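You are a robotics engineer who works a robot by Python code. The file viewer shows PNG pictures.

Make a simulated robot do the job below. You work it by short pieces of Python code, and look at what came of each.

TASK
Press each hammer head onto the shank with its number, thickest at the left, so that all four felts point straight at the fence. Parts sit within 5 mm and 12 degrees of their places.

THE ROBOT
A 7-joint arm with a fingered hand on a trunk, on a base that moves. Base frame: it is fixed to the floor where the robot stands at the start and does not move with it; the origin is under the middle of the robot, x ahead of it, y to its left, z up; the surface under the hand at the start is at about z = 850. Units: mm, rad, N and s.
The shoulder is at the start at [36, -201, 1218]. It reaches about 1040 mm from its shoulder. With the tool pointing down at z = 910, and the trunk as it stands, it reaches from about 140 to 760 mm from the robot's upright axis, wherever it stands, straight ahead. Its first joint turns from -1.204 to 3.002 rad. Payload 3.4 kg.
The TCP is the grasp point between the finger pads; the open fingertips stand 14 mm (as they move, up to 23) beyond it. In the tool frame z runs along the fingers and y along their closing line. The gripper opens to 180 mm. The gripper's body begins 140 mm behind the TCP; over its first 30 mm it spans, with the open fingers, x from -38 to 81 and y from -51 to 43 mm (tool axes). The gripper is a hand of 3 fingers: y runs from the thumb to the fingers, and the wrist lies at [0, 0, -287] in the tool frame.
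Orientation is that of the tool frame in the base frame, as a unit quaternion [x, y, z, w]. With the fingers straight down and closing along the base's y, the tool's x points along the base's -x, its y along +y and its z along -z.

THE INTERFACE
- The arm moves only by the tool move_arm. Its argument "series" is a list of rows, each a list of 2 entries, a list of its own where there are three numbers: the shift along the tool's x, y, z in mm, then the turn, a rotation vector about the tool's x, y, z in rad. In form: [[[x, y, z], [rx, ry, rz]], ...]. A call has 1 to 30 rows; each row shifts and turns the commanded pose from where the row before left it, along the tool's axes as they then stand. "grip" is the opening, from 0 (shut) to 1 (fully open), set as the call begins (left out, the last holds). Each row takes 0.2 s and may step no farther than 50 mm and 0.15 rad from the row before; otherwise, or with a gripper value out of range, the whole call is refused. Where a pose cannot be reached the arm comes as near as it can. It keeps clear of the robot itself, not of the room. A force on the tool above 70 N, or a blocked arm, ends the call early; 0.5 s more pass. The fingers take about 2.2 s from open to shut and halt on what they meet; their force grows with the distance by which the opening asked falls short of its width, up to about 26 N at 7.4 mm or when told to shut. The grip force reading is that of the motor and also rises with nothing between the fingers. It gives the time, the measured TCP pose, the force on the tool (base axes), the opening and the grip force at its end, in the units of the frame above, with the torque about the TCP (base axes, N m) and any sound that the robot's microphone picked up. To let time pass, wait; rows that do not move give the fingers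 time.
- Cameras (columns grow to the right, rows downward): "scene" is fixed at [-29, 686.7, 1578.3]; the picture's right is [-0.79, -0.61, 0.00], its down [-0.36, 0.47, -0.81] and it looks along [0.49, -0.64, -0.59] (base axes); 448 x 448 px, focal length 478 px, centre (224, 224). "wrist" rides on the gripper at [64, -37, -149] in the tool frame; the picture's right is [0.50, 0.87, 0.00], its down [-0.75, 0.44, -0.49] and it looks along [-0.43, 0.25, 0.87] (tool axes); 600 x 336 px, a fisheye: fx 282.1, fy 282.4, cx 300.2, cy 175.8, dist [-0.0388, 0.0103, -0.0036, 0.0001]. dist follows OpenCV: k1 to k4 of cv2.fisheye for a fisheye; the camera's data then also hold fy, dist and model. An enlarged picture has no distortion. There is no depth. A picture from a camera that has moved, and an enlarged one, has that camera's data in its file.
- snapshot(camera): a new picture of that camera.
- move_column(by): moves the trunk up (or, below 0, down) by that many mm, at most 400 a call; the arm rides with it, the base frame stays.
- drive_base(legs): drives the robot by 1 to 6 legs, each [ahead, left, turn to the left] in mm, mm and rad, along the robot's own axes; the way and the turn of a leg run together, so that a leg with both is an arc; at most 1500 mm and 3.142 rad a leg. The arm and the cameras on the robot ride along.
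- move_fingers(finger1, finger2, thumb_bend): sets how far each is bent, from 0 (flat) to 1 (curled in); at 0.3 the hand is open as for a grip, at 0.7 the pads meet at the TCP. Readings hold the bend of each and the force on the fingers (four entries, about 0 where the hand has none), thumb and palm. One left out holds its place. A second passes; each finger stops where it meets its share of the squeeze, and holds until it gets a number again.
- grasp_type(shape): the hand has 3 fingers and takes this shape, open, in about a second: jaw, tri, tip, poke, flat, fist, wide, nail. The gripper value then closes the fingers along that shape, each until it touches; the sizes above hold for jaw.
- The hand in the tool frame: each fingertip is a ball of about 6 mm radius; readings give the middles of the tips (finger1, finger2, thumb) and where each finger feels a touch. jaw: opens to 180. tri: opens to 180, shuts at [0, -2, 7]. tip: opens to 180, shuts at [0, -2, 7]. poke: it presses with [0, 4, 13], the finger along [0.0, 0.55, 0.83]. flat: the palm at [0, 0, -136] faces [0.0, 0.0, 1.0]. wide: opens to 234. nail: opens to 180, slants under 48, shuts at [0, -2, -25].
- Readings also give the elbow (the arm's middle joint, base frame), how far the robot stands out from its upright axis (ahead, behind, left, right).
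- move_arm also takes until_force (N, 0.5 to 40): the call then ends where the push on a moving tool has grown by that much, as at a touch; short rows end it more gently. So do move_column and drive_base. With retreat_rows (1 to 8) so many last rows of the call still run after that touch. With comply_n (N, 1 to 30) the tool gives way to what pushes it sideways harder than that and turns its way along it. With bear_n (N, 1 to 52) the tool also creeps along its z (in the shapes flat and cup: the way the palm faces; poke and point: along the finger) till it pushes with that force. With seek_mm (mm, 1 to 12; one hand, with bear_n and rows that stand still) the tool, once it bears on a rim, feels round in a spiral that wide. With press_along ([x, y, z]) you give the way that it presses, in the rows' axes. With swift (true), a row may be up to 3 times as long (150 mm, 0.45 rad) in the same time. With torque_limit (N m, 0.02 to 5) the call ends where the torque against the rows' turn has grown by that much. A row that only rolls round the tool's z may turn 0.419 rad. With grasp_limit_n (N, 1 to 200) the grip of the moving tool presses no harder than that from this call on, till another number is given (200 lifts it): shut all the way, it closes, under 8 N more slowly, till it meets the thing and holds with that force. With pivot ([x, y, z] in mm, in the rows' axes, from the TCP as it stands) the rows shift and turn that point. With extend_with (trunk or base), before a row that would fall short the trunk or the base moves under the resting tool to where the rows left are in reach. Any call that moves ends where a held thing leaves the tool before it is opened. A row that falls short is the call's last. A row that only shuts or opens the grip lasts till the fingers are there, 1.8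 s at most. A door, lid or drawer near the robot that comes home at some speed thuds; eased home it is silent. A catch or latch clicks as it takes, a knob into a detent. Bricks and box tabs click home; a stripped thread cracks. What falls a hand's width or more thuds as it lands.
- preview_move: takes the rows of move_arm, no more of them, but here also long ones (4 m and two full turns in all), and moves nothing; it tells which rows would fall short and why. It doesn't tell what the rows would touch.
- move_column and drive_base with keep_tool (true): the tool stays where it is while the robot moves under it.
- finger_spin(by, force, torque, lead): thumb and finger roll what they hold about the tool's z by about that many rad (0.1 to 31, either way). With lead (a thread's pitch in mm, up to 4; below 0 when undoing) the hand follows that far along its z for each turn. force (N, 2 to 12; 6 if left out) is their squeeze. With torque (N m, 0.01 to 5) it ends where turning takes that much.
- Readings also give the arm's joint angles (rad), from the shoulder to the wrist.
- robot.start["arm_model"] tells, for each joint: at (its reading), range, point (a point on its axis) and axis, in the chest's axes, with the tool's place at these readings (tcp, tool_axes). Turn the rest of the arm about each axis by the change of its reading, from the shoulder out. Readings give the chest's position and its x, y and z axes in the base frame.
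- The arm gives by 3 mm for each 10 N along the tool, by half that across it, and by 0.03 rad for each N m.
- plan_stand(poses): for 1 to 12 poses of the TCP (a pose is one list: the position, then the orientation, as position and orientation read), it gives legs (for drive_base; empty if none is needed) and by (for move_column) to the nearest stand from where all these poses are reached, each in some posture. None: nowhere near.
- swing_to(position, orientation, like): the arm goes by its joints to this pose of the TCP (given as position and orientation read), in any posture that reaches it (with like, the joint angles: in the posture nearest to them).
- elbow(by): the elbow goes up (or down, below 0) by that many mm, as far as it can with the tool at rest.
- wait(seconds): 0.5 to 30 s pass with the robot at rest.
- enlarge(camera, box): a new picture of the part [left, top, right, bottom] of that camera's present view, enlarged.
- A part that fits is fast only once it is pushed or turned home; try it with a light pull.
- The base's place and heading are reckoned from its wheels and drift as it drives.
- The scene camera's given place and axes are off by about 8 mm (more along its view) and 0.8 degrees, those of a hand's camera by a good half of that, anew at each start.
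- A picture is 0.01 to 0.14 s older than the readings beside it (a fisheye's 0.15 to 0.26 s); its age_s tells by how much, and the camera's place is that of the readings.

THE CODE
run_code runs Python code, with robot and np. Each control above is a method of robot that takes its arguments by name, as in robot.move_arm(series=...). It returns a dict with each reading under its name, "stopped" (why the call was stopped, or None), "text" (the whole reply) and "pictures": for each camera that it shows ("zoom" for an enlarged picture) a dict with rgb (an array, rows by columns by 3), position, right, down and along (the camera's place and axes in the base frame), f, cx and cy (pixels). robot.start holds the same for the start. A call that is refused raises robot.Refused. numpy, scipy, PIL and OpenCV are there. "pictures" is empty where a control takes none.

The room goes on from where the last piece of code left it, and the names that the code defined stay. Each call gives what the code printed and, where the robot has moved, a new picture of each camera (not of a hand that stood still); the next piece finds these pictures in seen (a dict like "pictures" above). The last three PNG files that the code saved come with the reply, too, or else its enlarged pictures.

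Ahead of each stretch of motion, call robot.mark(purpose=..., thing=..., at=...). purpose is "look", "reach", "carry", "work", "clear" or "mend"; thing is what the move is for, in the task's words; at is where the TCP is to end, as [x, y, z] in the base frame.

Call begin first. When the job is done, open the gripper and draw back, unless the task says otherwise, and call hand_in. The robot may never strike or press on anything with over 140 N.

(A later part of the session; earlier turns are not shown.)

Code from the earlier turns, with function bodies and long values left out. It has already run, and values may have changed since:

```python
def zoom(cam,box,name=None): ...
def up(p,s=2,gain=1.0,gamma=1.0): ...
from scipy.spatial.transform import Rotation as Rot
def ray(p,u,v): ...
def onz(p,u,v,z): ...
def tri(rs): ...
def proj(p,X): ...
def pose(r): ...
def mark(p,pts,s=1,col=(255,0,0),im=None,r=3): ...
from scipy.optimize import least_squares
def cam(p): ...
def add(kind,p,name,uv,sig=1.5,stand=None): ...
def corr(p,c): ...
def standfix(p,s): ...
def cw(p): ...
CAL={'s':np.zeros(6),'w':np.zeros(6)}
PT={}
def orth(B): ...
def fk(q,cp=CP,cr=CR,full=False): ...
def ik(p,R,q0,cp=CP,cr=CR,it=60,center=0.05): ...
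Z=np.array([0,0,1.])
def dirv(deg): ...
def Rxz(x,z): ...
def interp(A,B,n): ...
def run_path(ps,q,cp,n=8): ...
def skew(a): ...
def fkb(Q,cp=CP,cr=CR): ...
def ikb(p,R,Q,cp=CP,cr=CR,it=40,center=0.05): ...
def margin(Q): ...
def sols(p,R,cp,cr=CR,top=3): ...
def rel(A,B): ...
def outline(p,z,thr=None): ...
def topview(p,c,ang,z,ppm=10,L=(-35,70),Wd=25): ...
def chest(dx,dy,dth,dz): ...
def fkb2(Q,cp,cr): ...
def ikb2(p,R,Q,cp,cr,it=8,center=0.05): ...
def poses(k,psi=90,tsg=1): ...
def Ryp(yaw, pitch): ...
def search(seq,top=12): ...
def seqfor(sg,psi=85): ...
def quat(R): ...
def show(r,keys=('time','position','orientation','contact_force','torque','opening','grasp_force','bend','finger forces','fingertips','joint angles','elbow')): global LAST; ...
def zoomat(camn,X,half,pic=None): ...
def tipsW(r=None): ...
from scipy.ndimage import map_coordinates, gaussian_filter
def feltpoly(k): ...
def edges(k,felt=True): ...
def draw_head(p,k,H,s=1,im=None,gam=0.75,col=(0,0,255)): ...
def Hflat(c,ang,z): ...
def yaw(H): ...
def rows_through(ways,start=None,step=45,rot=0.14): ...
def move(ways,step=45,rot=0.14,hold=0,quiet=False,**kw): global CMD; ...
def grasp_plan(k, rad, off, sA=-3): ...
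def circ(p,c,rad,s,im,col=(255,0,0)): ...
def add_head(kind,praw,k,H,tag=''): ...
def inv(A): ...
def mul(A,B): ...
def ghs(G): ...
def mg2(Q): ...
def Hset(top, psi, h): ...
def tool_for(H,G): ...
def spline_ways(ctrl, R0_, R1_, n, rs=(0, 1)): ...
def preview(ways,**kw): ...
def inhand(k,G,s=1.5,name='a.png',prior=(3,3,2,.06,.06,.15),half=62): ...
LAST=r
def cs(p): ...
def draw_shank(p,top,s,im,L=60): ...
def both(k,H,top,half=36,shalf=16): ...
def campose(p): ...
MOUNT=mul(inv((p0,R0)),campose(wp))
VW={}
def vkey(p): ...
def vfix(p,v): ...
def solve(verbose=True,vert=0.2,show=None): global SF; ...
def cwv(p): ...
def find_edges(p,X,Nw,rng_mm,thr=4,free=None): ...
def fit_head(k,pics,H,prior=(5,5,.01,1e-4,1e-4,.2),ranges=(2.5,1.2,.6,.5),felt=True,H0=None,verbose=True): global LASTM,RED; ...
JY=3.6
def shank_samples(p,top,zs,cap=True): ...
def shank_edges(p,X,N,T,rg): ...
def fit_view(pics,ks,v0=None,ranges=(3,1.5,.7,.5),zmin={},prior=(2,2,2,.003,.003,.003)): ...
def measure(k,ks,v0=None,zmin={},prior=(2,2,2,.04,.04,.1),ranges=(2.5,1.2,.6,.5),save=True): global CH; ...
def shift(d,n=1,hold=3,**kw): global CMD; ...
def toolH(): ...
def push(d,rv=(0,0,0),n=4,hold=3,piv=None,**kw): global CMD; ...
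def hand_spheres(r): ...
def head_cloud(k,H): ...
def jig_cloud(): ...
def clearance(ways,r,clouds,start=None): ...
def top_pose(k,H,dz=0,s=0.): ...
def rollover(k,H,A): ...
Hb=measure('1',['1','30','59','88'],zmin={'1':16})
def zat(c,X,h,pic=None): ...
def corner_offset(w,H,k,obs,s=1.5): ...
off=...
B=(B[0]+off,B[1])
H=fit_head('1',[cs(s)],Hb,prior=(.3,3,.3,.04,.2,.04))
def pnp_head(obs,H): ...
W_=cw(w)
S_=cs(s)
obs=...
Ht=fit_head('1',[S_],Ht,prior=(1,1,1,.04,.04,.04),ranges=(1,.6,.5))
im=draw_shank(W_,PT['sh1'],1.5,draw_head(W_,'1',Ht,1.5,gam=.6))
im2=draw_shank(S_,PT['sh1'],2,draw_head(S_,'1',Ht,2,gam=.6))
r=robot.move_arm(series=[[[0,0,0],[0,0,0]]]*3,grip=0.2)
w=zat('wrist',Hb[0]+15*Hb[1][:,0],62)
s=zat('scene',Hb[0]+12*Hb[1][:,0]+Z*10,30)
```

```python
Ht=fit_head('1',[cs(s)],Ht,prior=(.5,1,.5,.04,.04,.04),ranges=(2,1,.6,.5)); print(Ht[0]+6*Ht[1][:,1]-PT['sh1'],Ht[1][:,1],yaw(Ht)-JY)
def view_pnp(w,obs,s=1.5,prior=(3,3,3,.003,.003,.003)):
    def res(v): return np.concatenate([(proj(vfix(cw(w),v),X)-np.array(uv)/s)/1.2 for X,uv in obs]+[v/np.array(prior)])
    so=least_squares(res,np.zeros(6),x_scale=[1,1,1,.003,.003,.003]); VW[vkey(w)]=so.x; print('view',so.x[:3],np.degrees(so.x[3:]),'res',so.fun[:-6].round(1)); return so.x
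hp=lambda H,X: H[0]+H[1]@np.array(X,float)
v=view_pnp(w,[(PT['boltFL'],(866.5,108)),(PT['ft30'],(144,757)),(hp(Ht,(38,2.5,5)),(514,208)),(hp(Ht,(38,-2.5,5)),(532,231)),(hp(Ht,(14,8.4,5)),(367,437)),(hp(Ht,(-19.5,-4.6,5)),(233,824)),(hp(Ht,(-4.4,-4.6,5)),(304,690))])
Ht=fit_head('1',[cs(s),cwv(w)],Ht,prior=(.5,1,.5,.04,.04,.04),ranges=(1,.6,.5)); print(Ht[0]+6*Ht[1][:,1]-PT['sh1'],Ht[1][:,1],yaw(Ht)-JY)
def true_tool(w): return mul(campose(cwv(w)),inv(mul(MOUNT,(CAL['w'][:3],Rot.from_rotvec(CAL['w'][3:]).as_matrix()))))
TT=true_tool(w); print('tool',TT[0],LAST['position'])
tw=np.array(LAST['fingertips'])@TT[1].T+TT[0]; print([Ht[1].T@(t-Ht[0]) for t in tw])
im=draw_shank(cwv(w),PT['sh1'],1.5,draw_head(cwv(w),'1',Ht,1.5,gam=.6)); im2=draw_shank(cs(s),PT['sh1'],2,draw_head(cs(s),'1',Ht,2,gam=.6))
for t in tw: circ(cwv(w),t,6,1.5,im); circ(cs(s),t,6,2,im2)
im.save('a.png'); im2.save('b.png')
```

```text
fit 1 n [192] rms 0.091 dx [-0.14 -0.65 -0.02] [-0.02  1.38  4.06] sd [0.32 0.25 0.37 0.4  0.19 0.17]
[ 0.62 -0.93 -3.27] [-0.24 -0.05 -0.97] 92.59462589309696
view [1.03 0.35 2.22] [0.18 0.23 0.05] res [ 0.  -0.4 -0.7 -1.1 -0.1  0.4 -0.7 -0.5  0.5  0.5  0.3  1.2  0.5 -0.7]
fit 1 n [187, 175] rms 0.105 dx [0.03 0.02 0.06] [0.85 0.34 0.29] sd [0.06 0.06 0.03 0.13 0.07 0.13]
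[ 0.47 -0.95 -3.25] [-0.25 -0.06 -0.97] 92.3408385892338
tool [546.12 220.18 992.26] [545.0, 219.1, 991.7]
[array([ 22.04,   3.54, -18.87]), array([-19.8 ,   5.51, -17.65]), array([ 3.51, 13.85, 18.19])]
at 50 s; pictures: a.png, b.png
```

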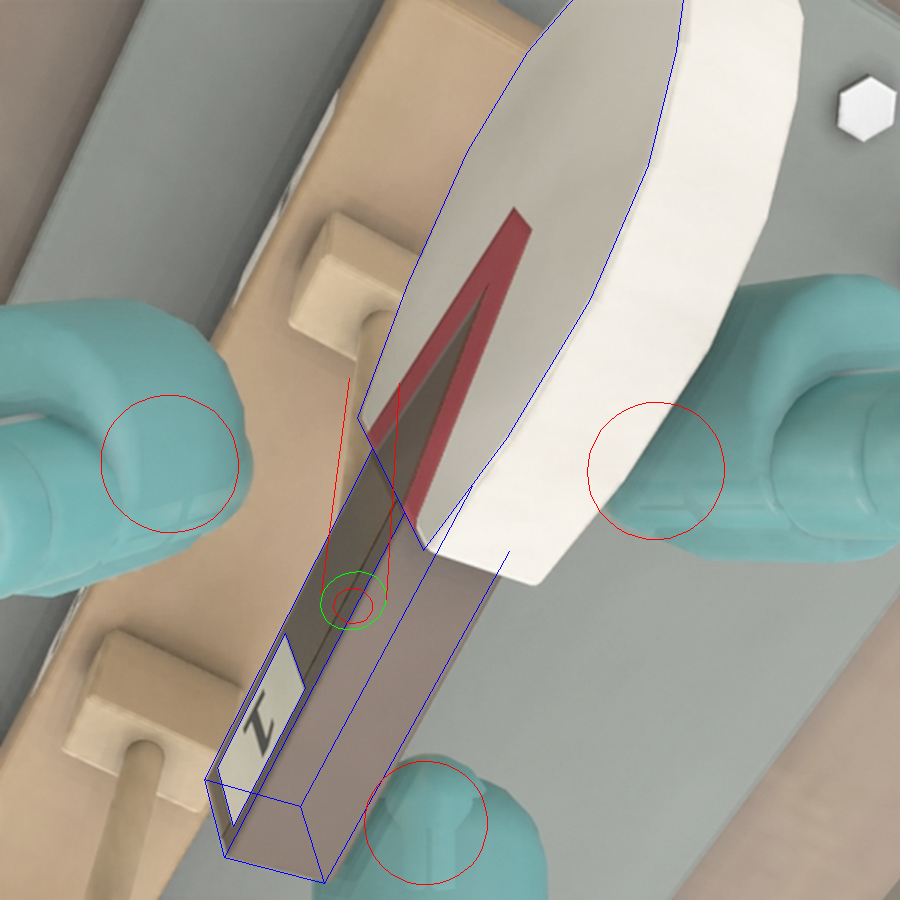

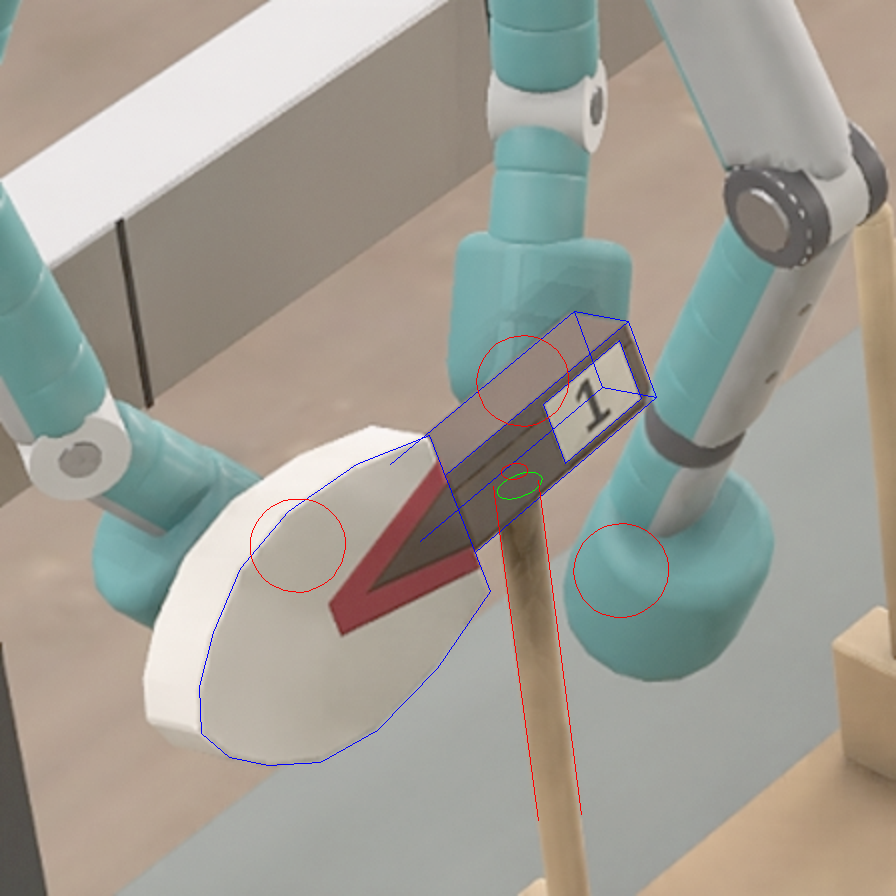

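```python
CMD=TT
def side_pose(H,s=0.,l=-0.5):
    R=Rxz(H[1][:,0],H[1][:,1]); return H[0]+R[:,0]*s+R[:,1]*4.3+R[:,2]*(l-7),R
B=side_pose(Ht); print(B[0])
ways=interp(CMD,B,3)
clearance(ways,24.5,{'head':head_cloud('1',Ht),'jig':jig_cloud()})
r=move(ways,hold=3)
def look_top(k,H,ranges=(2,1,.6,.5),prior=(.5,1.5,.5,.04,.06,.04),s0=15):
    # head from the scene camera, then the wrist camera against that head
    w=zat('wrist',H[0]+s0*H[1][:,0],62); s=zat('scene',H[0]+12*H[1][:,0]+Z*8,30)
    H=fit_head(k,[cs(s)],H,prior=prior,ranges=ranges); print('mouth-top',H[0]+6*H[1][:,1]-PT['sh'+k],'axis',H[1][:,1].round(3),'yaw',round(yaw(H)-JY,1))
    Hw=fit_head(k,[cw(w)],H,prior=(2,2,2,.02,.02,.02),ranges=(2,1,.6,.5)); print('seen from wrist minus true',Hw[0]-H[0])
    VW[vkey(w)]=np.r_[H[0]-Hw[0],0,0,0]; TT=true_tool(w); print('tool',TT[0],LAST['position'])
    tw=np.array(LAST['fingertips'])@TT[1].T+TT[0]; print('tips in head',[H[1].T@(t-H[0]) for t in tw])
    im=draw_head(cwv(w),k,H,1.5,gam=.6); im2=draw_shank(cs(s),PT['sh'+k],2,draw_head(cs(s),k,H,2,gam=.6))
    for t in tw: circ(cwv(w),t,6,1.5,im); circ(cs(s),t,6,2,im2)
    im.save('a.png'); im2.save('b.png'); return H,TT
Ht,TT=look_top('1',Ht)
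```

```text
[ 548.29  218.93 1000.4 ]
head [4, 4, 4]
jig [9, 9, 9]
table [124, 126, 127]
stopped: None | time: 50.9 ; position: [546.5, 217.4, 1001.7] ; orientation: [0.667, 0.733, -0.109, -0.073] ; contact_force: [-0.4, 0.7, 0.9] ; torque: [-0.03, 0.04, 0.05] ; opening: 37.7 ; grasp_force: 0.0 ; bend: [0.62, 0.62, 0.61] ; finger forces: [0.0, 0.0, 0.1, 0.0, 0.0, 0.0] ; fingertips: [[20.7, 12.2, 7.1], [-21.2, 12.8, 6.9], [0.1, -25.2, 7.0]] ; joint angles: [1.866, 0.264, -1.686, 1.157, 1.948, -1.815, 0.81] ; elbow: [313.3, 25.9, 1274.3]
  extra {'mean force': [0.05, -0.27, 0.36], "joints allow a turn about the tool's z of": [2.443, -3.84]}
fit 1 n [148] rms 0.108 dx [-0.01 -0.1  -0.05] [-2.76  0.2   0.95] sd [0.31 0.3  0.39 0.5  0.29 0.31]
mouth-top [ 0.84 -1.02 -3.22] axis [-0.2  -0.07 -0.98] yaw 92.4
fit 1 n [36] rms 0.216 dx [-0.95 -0.38  0.17] [-0.27 -0.2   0.21] sd [0.59 1.32 0.18 0.17 0.14 1.05]
seen from wrist minus true [ 0.01 -0.94  0.45]
tool [ 546.12  218.1  1000.73] [546.5, 217.4, 1001.7]
tips in head [array([ 20.08,   0.4 , -14.21]), array([-21.82,   0.83, -14.75]), array([-0.48, -1.27, 23.17])]
at 51 s; pictures: scene, wrist, a.png, b.png
```

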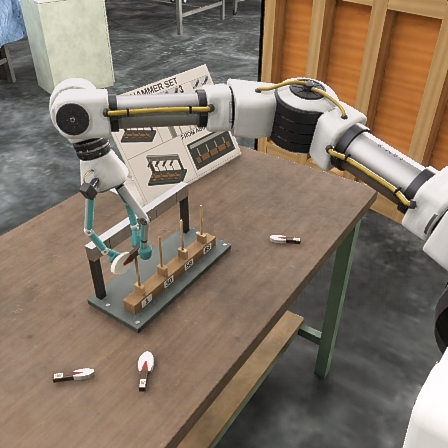

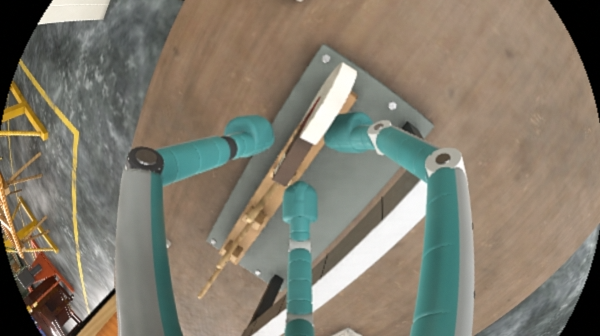

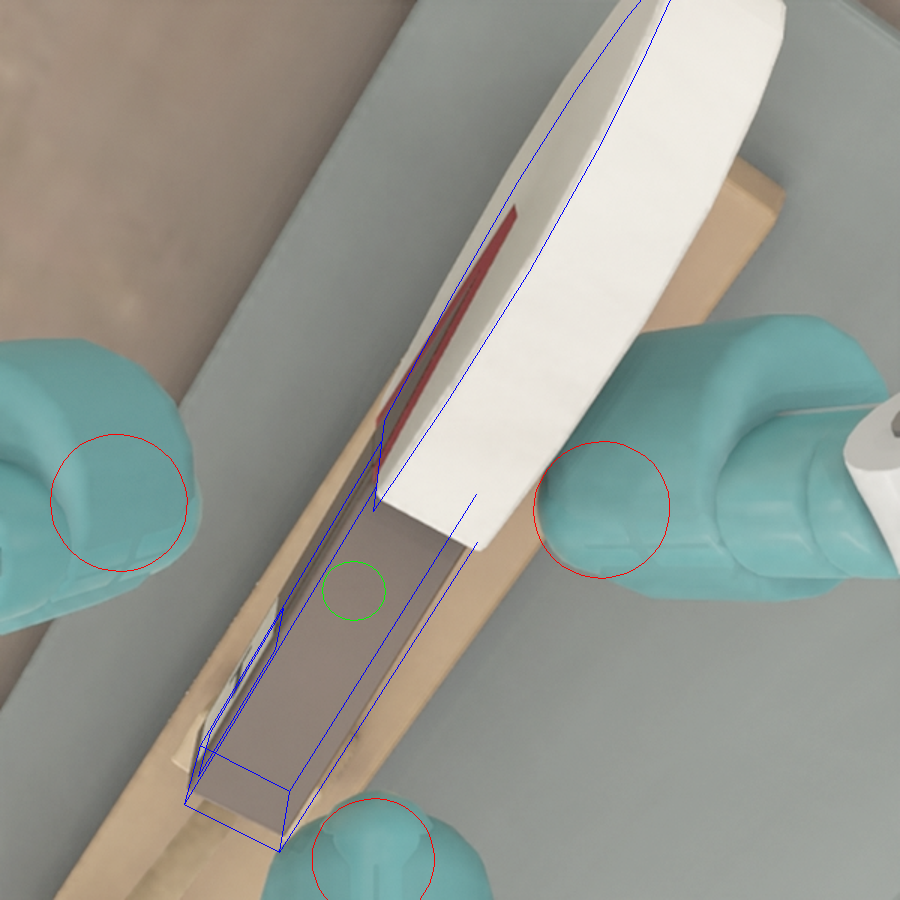

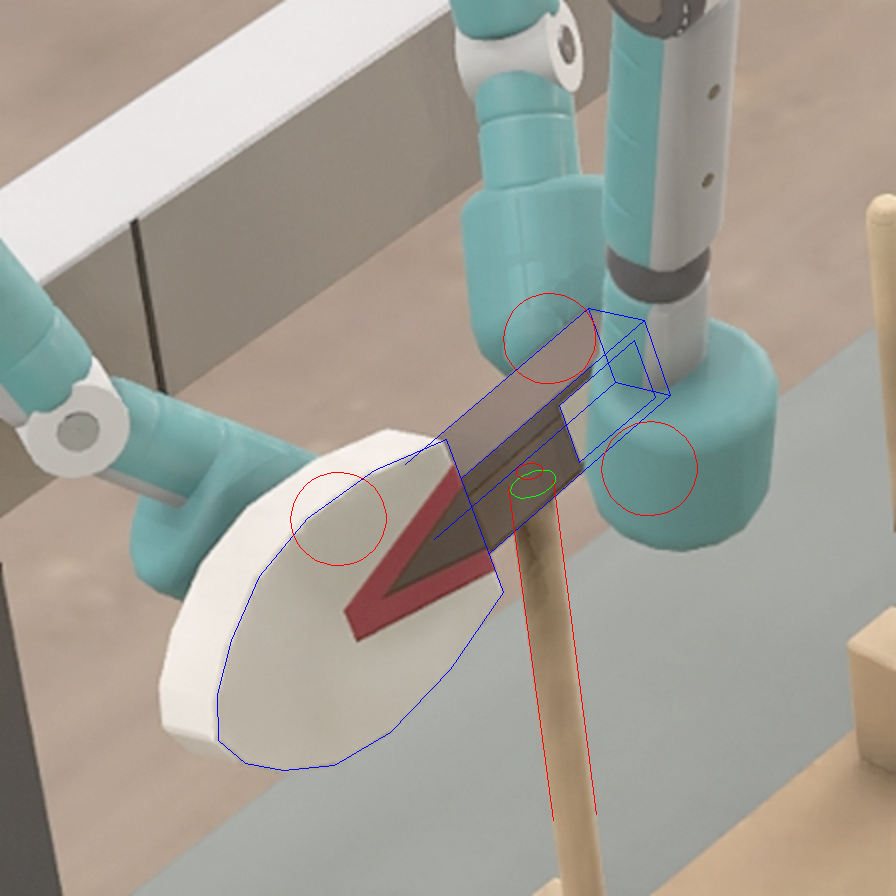

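```python
CMD=TT
r=robot.move_arm(series=[[[0.7,2.0,-0.5],[0,0,0]],[[0,0,0],[0,0,0]]]); 
r=robot.move_arm(series=[[[0,0,0],[0,0,0]]]*6,grip=0,grasp_limit_n=7); show(r)
Ht,TT=look_top('1',Ht)
```

```text
stopped: None | time: 53.9 ; position: [547.1, 218.6, 1001.7] ; orientation: [0.668, 0.733, -0.109, -0.073] ; contact_force: [0.3, -1.0, 0.0] ; torque: [0.02, -0.03, 0.02] ; opening: 10.9 ; grasp_force: 6.9 ; bend: [0.7, 0.7, 0.66] ; finger forces: [4.7, 5.4, 0.1, 0.1, 7.2, 0.1] ; fingertips: [[5.8, 3.4, 6.6], [-3.7, 4.1, 7.2], [0.0, -14.5, 7.2]] ; joint angles: [1.864, 0.255, -1.686, 1.145, 1.944, -1.817, 0.805] ; elbow: [311.5, 29.4, 1272.3]
  extra {'mean force': [0.33, -0.04, 0.0], 'touch': [[4.6, 0.0, 7.3], [-2.9, 0.8, 7.2], [-0.6, -11.4, 6.8]], "joints allow a turn about the tool's z of": [2.443, -3.84]}
fit 1 n [133] rms 0.108 dx [ 0.04  0.61 -0.02] [-1.79 -0.42  2.43] sd [0.39 0.36 0.43 0.46 0.63 0.62]
mouth-top [ 0.94 -1.25 -3.84] axis [-0.17 -0.11 -0.98] yaw 93.3
fit 1 n [47] rms 0.245 dx [-1.68 -0.56  0.16] [-1.04  0.13  0.03] sd [0.86 1.76 0.13 0.3  0.12 1.13]
seen from wrist minus true [ 0.14 -1.61  0.73]
tool [ 547.82  220.3  1000.91] [547.1, 218.6, 1001.7]
tips in head [array([ 7.02, -1.69, -7.33]), array([-2.43, -0.49, -7.88]), array([ 1.36, -2.19, 10.62])]
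at 54 s; pictures: scene, wrist, a.png, b.png
```

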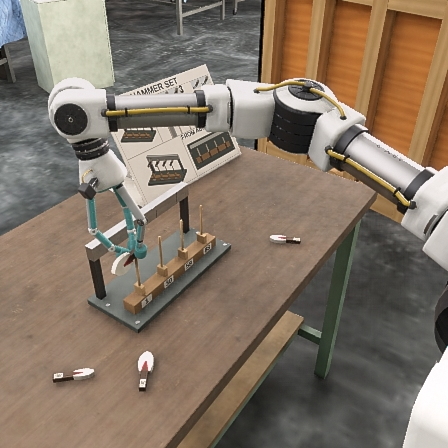

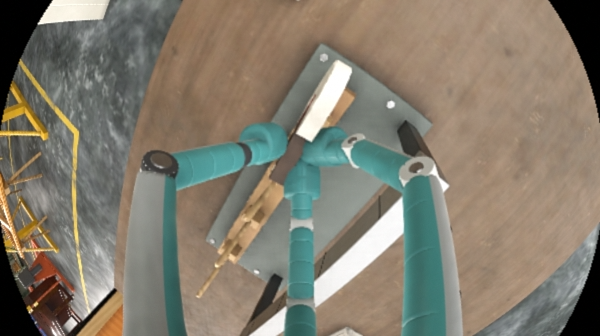

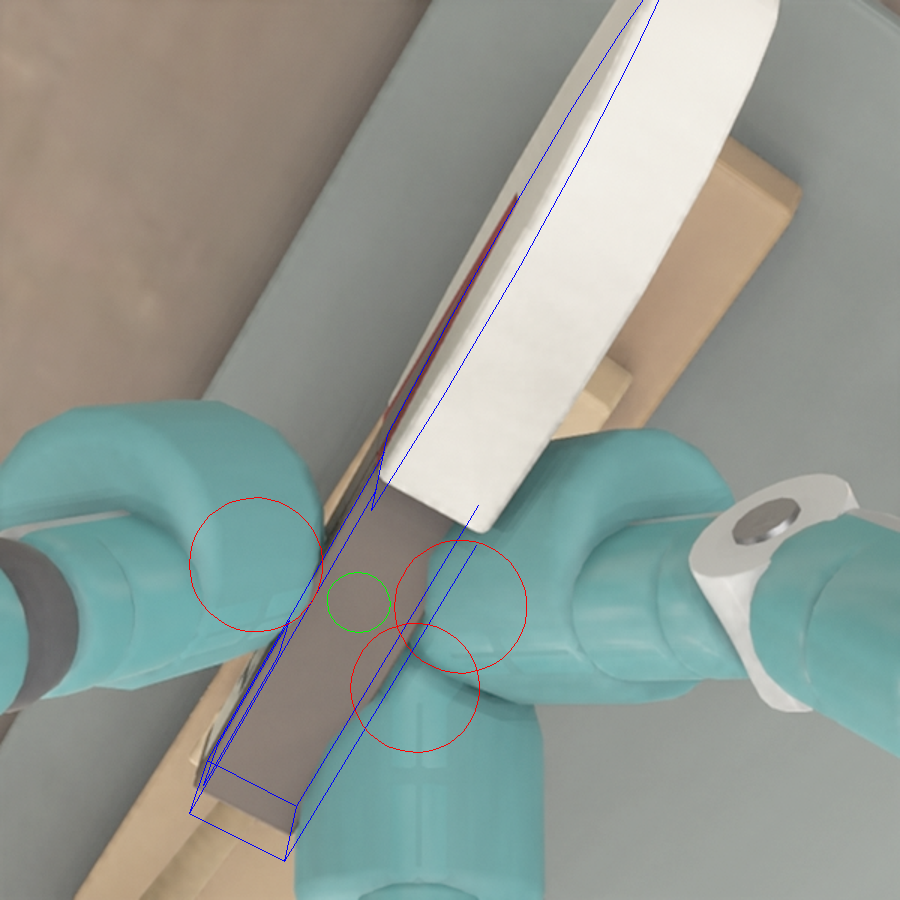

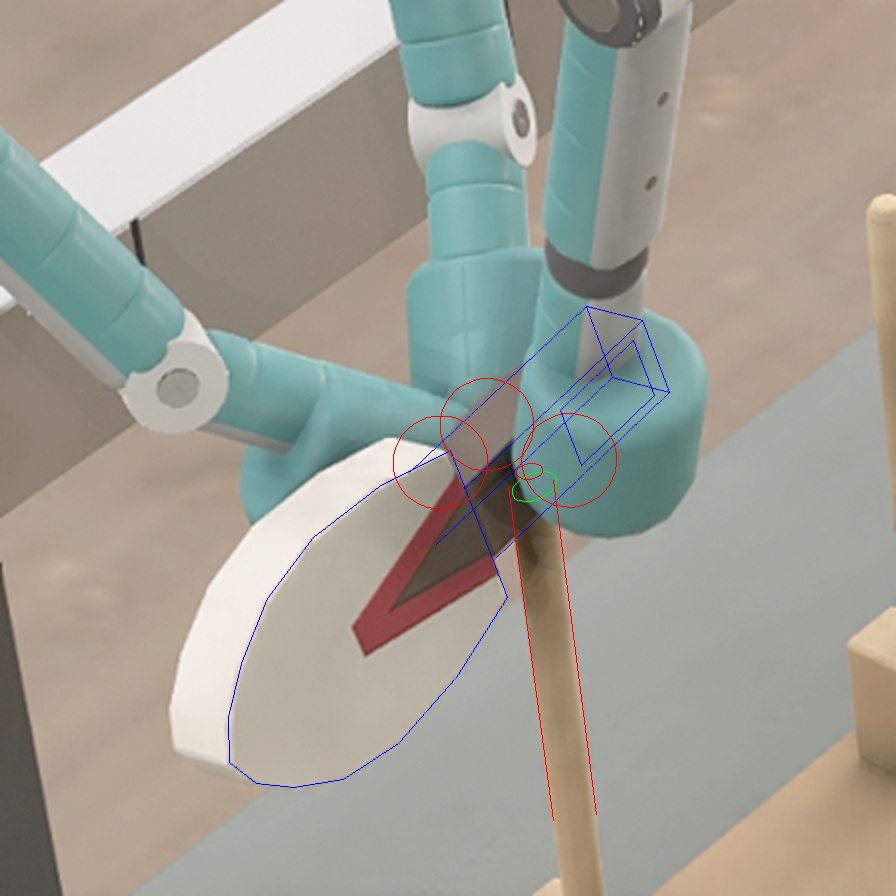

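```python
w=zat('wrist',Ht[0]+15*Ht[1][:,0],62); s=zat('scene',Ht[0]+12*Ht[1][:,0]+Z*8,30)
# all visible box edges of the head, either polarity, for the views from above
def edges3(k,H,p):
    fp=feltpoly(k); c=H[1].T@(p['position']-H[0]); E=[]
    def addE(a,b,n1,n2):
        a=np.array(a,float);b=np.array(b,float); m=(a+b)/2
        if (c-m)@n1>0.12*np.linalg.norm(c-m) or (c-m)@n2>0.12*np.linalg.norm(c-m):
            for t in np.linspace(.15,.85,max(2,int(np.linalg.norm(b-a)/1.5))): E.append((a+(b-a)*t,(b-a)/np.linalg.norm(b-a)))
    ex,ey,ez=np.eye(3)
    for u in(5,-5):
        addE((-22,-6,u),(8,-6,u),-ey,ez*np.sign(u))
        for a,b in zip(fp[:-1],fp[1:]):
            d=(b-a)/np.linalg.norm(b-a); addE((*a,u),(*b,u),np.array([d[1],-d[0],0]),ez*np.sign(u))
    addE((-22,-6,-5),(-22,-6,5),-ey,-ex); addE((*fp[0],-5),(*fp[0],5),-ey,-ex)
    addE((-22,6,5),(14,6,5),ey,ez)
    return np.array([e[0] for e in E]),np.array([e[1] for e in E])
def any_edges(p,X,T,rg,thr=3):
    rgb=gaussian_filter(p['rgb'].astype(float),(0.8,0.8,0)); uv=proj(p,X); t=(proj(p,X+T*.1)-uv); t/=np.linalg.norm(t,axis=1)[:,None]; n=np.c_[-t[:,1],t[:,0]]
    sc=p['f']/((X-p['position'])@p['along']); out=[]
    for i in range(len(X)):
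        R=max(3,rg*sc[i]); s=np.arange(-R,R+.01,.25); pts=uv[i]+s[:,None]*n[i]-.5
        if pts.min()<1 or pts[:,0].max()>rgb.shape[1]-2 or pts[:,1].max()>rgb.shape[0]-2: continue
        c=np.array([map_coordinates(rgb[...,j],[pts[:,1],pts[:,0]],order=1) for j in range(3)]).T
        if ((c[:,1]>c[:,0]+22)).any(): continue
        d=np.linalg.norm(np.gradient(c,.25,axis=0),axis=1); j=d.argmax()
        if d[j]<thr or j<4 or j>len(s)-5: continue
        w_=np.clip(d[max(0,j-8):j+9]-d[j]*.5,0,None); out.append((i,uv[i]+(w_*s[max(0,j-8):j+9]).sum()/w_.sum()*n[i],n[i],sc[i]))
    return out
def fit_both(k,w,s,H,ranges=(2,1.2,.7,.5),on=0.5,v0=None,vs=2.5):
    # head pose and the wrist view's shift together; the bore's mouth is tied to the shank's axis
    global RED
    P,N=edges(k,False); RED=P[:,0]>10; fr=np.zeros(len(P),bool); x=np.zeros(9); top=PT['sh'+k]
    if v0 is not None: x[6:]=v0
    def Hx(x): return H[0]+x[:3],Rot.from_rotvec(x[3:6]).as_matrix()@H[1]
    def cams(x): return [vfix(cw(w),np.r_[x[6:9],0,0,0]),cs(s)]
    for rg in ranges:
        h=Hx(x); M=[]
        for j,p in enumerate(cams(x)):
            X,T=edges3(k,h,p); m=any_edges(p,X@h[1].T+h[0],T@h[1].T,rg)
            if m: M.append((j,X[[a[0] for a in m]],m,.3))
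            if (p['position']-h[0])@h[1][:,2]>0.2*np.linalg.norm(p['position']-h[0]):
                m=find_edges(p,P@h[1].T+h[0],(N@h[1].T,h[1][:,2]),rg,free=fr)
                if m: M.append((j,P[[a[0] for a in m]],m,.15))
        M=[(j,X,np.array([a[1] for a in m]),np.array([a[2] for a in m]),np.array([a[3] for a in m]),sg) for j,X,m,sg in M]
        def res(x):
            h=Hx(x); C=cams(x); r=[]
            for j,X,uv,n,sc,sg in M:
                e=((proj(C[j],X@h[1].T+h[0])-uv)*n).sum(1)/sc/(sg*max(1,rg/.6)); r.append(np.sign(e)*np.sqrt(np.log1p(e**2))*.5)
            d=h[1].T@(top-Z*2.5-h[0])
            return np.concatenate(r+[d[[0,2]]/on,x[:3]/3,x[3:6]/.12,x[6:]/vs])
        so=least_squares(res,x,x_scale=[1,1,1,.02,.02,.02,1,1,1]); x=so.x
    h=Hx(x); VW[vkey(w)]=np.r_[x[6:],0,0,0]
    print('n',[(m[0],len(m[1])) for m in M],'mouth-top',h[0]+6*h[1][:,1]-top,'axis',h[1][:,1].round(3),'yaw',round(yaw(h)-JY,1),'view',x[6:],'sd',np.sqrt(np.diag(np.linalg.inv(so.jac.T@so.jac)))*[1,1,1,57,57,57,1,1,1])
    return h
def look_top(k,H,ranges=(2,1.2,.7,.5),s0=15,save=True):
    w=zat('wrist',H[0]+s0*H[1][:,0],62); s=zat('scene',H[0]+14*H[1][:,0]+Z*6,30)
    H=fit_both(k,w,s,H,ranges); TT=true_tool(w); print('tool',TT[0],LAST['position'])
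    tw=np.array(LAST['fingertips'])@TT[1].T+TT[0]; print('tips in head',[H[1].T@(t-H[0]) for t in tw])
    if save:
        im=draw_head(cwv(w),k,H,1.5,gam=.6); im2=draw_shank(cs(s),PT['sh'+k],2,draw_head(cs(s),k,H,2,gam=.6))
        for t in tw: circ(cwv(w),t,6,1.5,im); circ(cs(s),t,6,2,im2)
        im.save('a.png'); im2.save('b.png')
    return H,TT
Ht,TT=look_top('1',Ht)
```

```text
n [(0, 78), (1, 92), (1, 53)] mouth-top [-0.09 -0.3  -2.62] axis [-0.17 -0.11 -0.98] yaw 93.6 view [-0.01 -0.52 -0.45] sd [0.37 0.3  0.42 0.46 0.48 0.26 0.41 0.66 1.28]
tool [ 547.94  218.16 1001.18] [547.1, 218.6, 1001.7]
tips in head [array([ 3.84, -0.63, -8.33]), array([-5.61,  0.58, -8.83]), array([-1.7 , -1.1 ,  9.65])]
at 54 s; pictures: a.png, b.png
```

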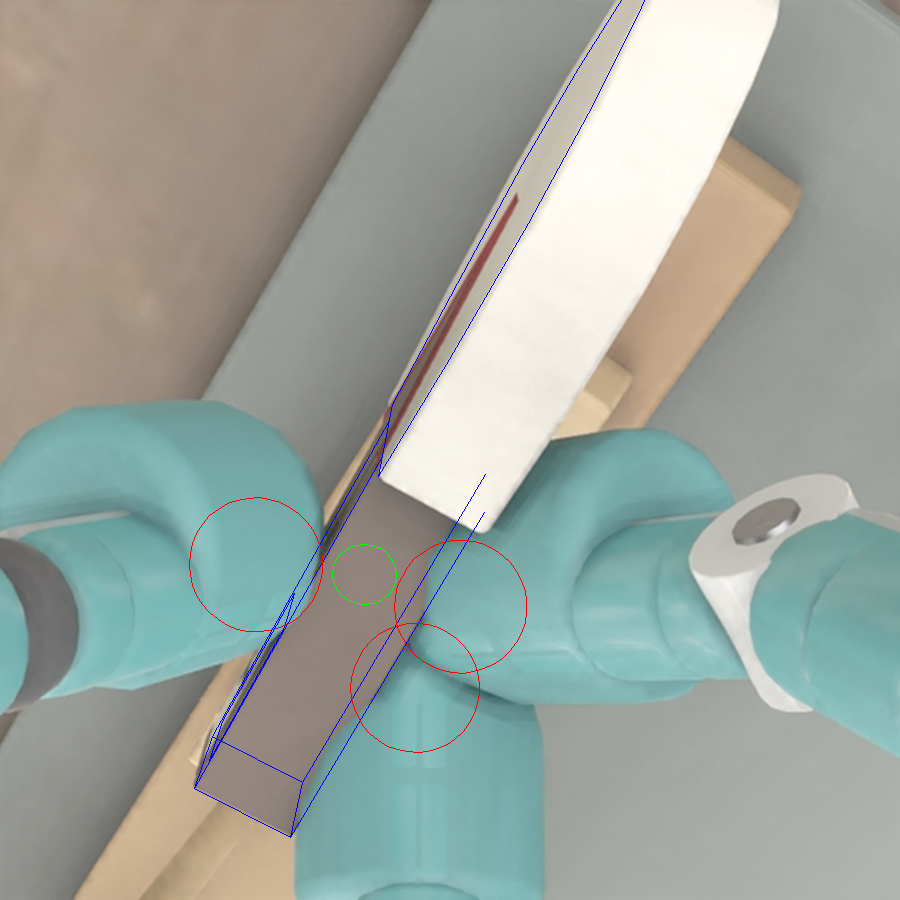

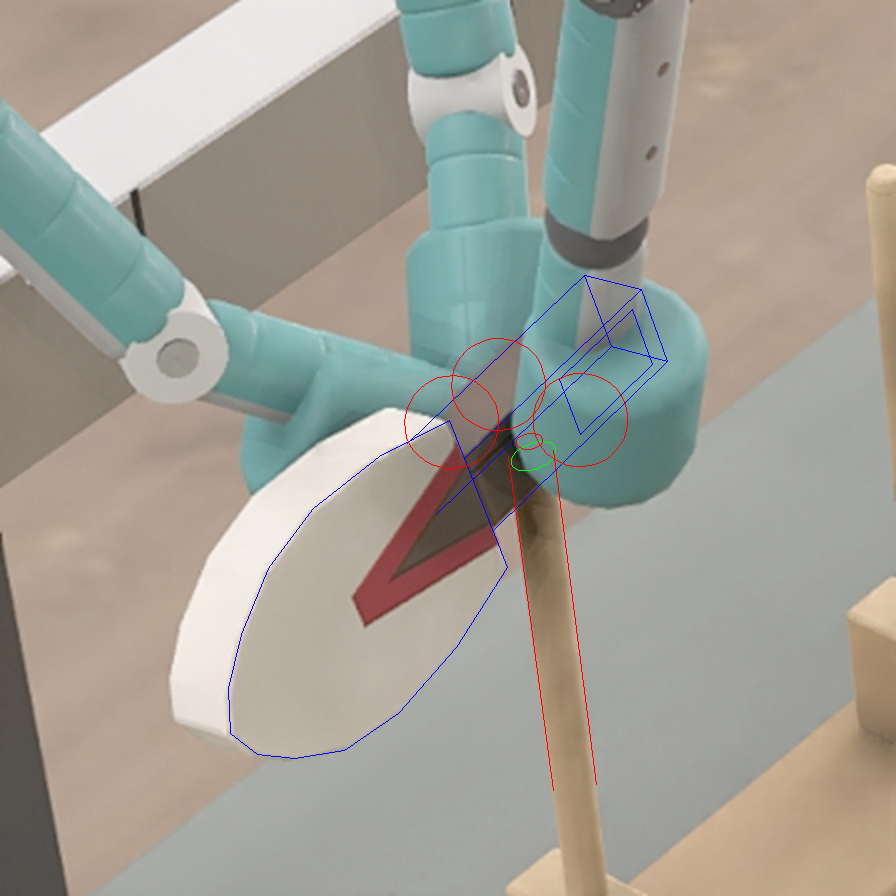

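```python
def about(TT,P,rv,d,n,hold=3,**kw):
    # rows that turn the tool about the world point P and shift it by d
    global CMD
    rv=np.array(rv,float);d=np.array(d,float); A=TT; rows=[]
    for t in np.linspace(0,1,n+1)[1:]:
        dR=Rot.from_rotvec(rv*t).as_matrix(); B=(P+dR@(TT[0]-P)+d*t,dR@TT[1]); rows.append(rel(A,B)); A=B
    r=robot.move_arm(series=rows+[[[0,0,0],[0,0,0]]]*hold,**kw); show(r,('time','position','contact_force','torque','grasp_force','finger forces','fingertips','joint angles')); CMD=A; return r
def turned(H,P,rv,d=(0,0,0)):
    dR=Rot.from_rotvec(rv).as_matrix(); return P+dR@(H[0]-P)+np.array(d,float),dR@H[1]
P=PT['sh1']-Z*2; rv=np.cross(Ht[1][:,1],-Z); print(rv)
about(TT,P,rv,[0,0,-3],6,grip=0,grasp_limit_n=12,until_force=10)
Ht,TT=look_top('1',turned(Ht,P,rv,[0,0,-1]),ranges=(3,2,1.2,.7,.5))
```

```text
[ 0.11 -0.17  0.  ]
stopped: None | time: 55.9 ; position: [547.1, 217.0, 1001.6] ; contact_force: [1.2, -0.2, 2.7] ; torque: [0.01, 0.01, 0.02] ; grasp_force: 12.3 ; finger forces: [10.6, 12.1, 0.0, 0.1, 14.0, 0.1] ; fingertips: [[5.5, 3.0, 5.6], [-3.0, 3.0, 5.9], [0.0, -14.5, 7.2]] ; joint angles: [1.855, 0.442, -1.66, 1.457, 1.855, -1.602, 0.906]
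  extra {'mean force': [1.2, -0.13, 3.23], 'touch': [[4.2, 0.1, 5.7], [-2.0, 1.2, 6.7], [-1.0, -12.3, 7.0]], "joints allow a turn about the tool's z of": [2.443, -3.84]}
n [(0, 83), (1, 91), (1, 53)] mouth-top [-0.07 -0.19 -2.85] axis [-0.01  0.   -1.  ] yaw 93.5 view [-0.33 -0.49  0.12] sd [0.39 0.32 0.44 0.47 0.4  0.25 0.44 0.55 1.37]
tool [ 546.91  217.31 1001.35] [547.1, 217.0, 1001.6]
tips in head [array([ 3.78, -1.03, -9.19]), array([-4.69, -0.27, -8.99]), array([-1.32, -0.32,  8.49])]
at 56 s; pictures: scene, wrist, a.png, b.png
```

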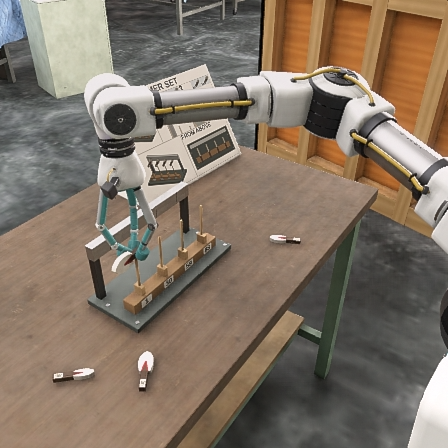

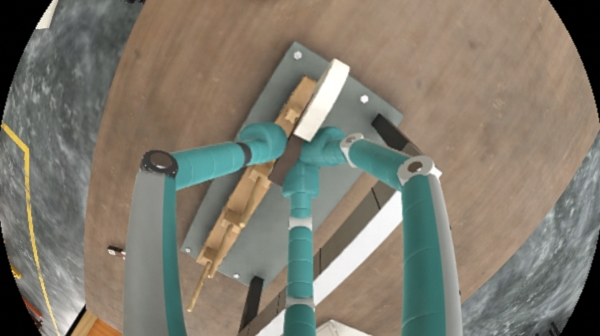

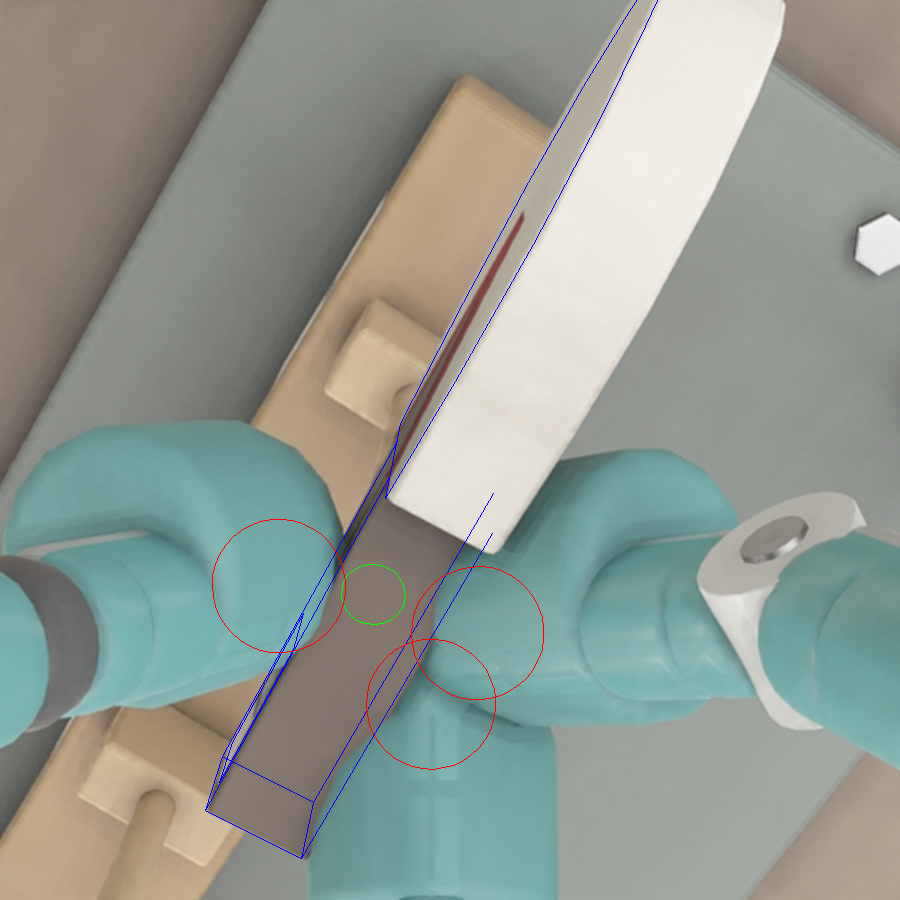

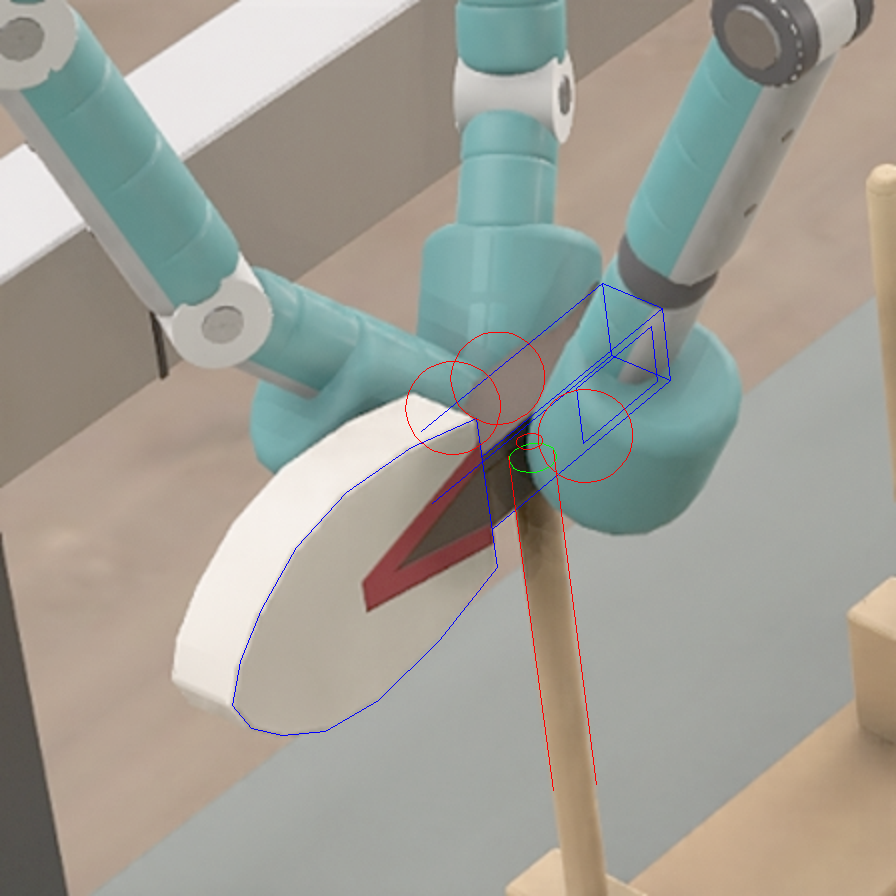

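```python
robot.mark(purpose='work',thing='hammer head 1',at=[540,214,996])
P=PT['sh1']-Z*2; rv=np.array([0,0,-np.radians(yaw(Ht)-JY)])
about(TT,P,rv,[-0.3,0,-2.5],12,until_force=12)
Ht,TT=look_top('1',turned(Ht,P,rv,[0,0,-1]),ranges=(4,3,2,1.2,.7,.5))
```

```text
stopped: None | time: 59.1 ; position: [538.7, 210.9, 999.6] ; contact_force: [1.7, -3.7, 4.2] ; torque: [-0.05, -0.01, 0.02] ; grasp_force: 12.2 ; finger forces: [10.6, 13.5, 0.0, 0.0, 14.4, 0.0] ; fingertips: [[4.7, 2.0, 5.6], [-3.0, 3.0, 5.9], [0.2, -15.6, 5.8]] ; joint angles: [1.962, 0.538, -1.805, 1.674, 1.833, -1.395, 2.62]
  extra {'mean force': [1.04, -3.69, 4.3], 'touch': [[4.2, 0.2, 5.9], [-2.1, -0.3, 6.2], [-0.1, -11.8, 5.8]], "joints allow a turn about the tool's z of": [0.349, -5.585]}
n [(0, 72), (1, 62), (1, 59)] mouth-top [ 0.15  0.21 -4.07] axis [-0.01  0.   -1.  ] yaw 2.6 view [-0.84  0.96 -0.49] sd [0.37 0.29 0.38 0.44 0.2  0.13 0.71 0.39 1.4 ]
tool [537.67 211.97 997.84] [538.7, 210.9, 999.6]
tips in head [array([ 1.37,  1.24, -8.52]), array([-6.34,  2.08, -8.94]), array([-1.9 ,  0.5 ,  9.34])]
at 59 s; pictures: scene, wrist, a.png, b.png
```

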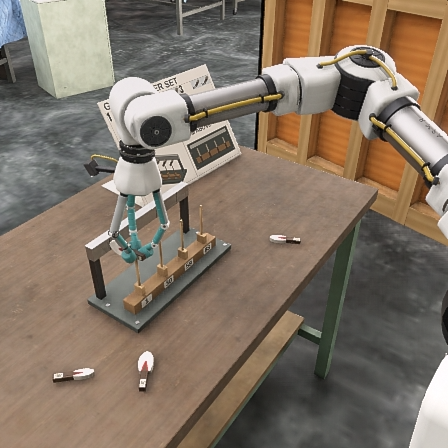

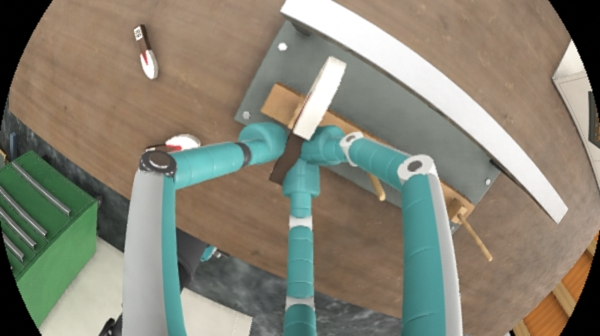

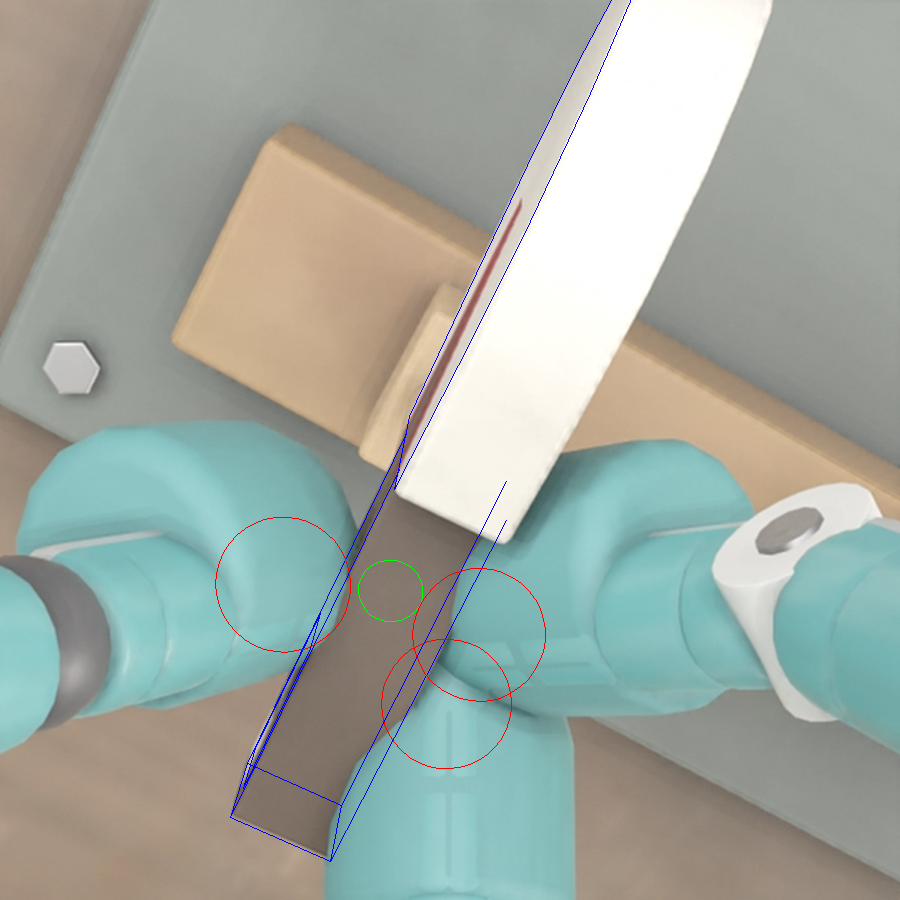

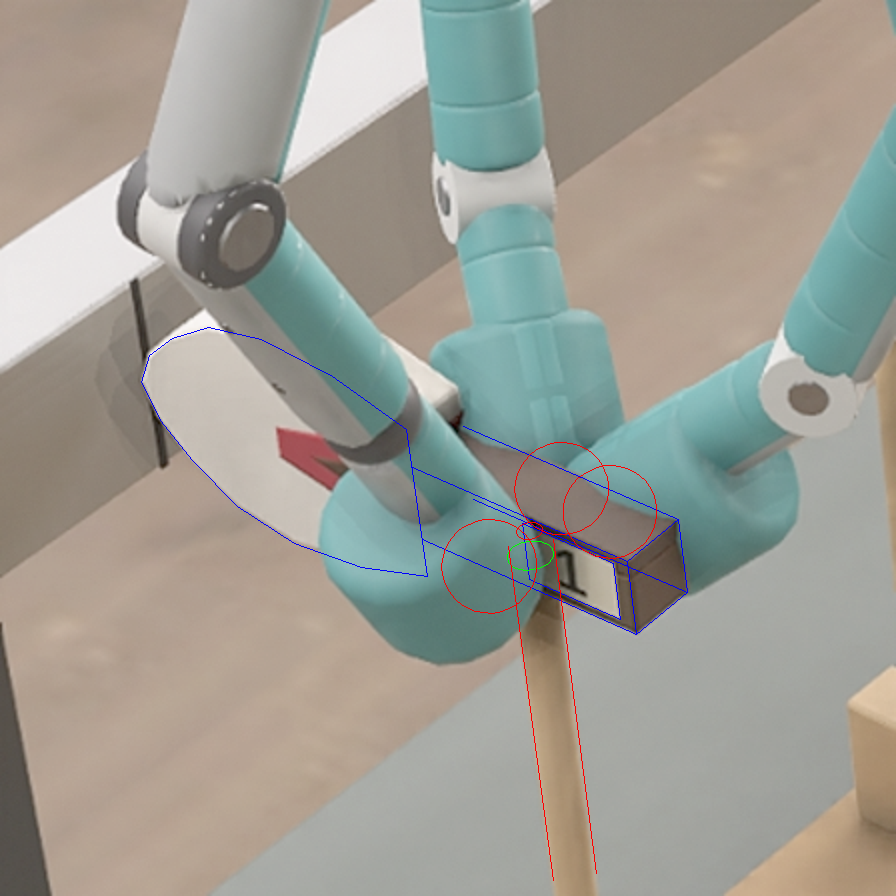

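```python
rv=np.array([0,0,-np.radians(yaw(Ht)-JY)])
about(TT,P,rv,[0.4,-2.0,-7],7,grip=0,grasp_limit_n=20,until_force=14)
Ht,TT=look_top('1',turned(Ht,P,rv,[0,0,-1.5]),ranges=(3,2,1.2,.7,.5))
```

```text
stopped: None | time: 61.3 ; position: [536.8, 210.3, 996.6] ; contact_force: [-0.2, -2.1, 12.3] ; torque: [0.08, -0.01, 0.04] ; grasp_force: 19.7 ; finger forces: [16.6, 19.1, 0.1, 0.1, 26.0, 0.0] ; fingertips: [[4.1, 0.7, 5.0], [-1.8, 2.5, 4.2], [0.2, -15.6, 5.8]] ; joint angles: [1.957, 0.539, -1.808, 1.676, 1.826, -1.389, 2.663]
  extra {'mean force': [-0.8, -1.32, 11.58], 'touch': [[3.2, -0.5, 6.0], [-1.0, -1.6, 6.2], [-0.6, -11.5, 6.0]], "joints allow a turn about the tool's z of": [0.349, -5.585]}
n [(0, 83), (1, 68), (1, 49)] mouth-top [ 0.41  0.23 -5.16] axis [ 0.08  0.02 -1.  ] yaw 0.2 view [-0.37  1.72 -0.88] sd [0.39 0.3  0.4  0.42 0.26 0.14 0.63 0.36 1.27]
tool [537.29 211.43 995.15] [536.8, 210.3, 996.6]
tips in head [array([ 0.77,  2.15, -7.81]), array([-5.23,  1.3 , -9.23]), array([-1.95,  1.94,  8.74])]
at 61 s; pictures: scene, wrist, a.png, b.png
```

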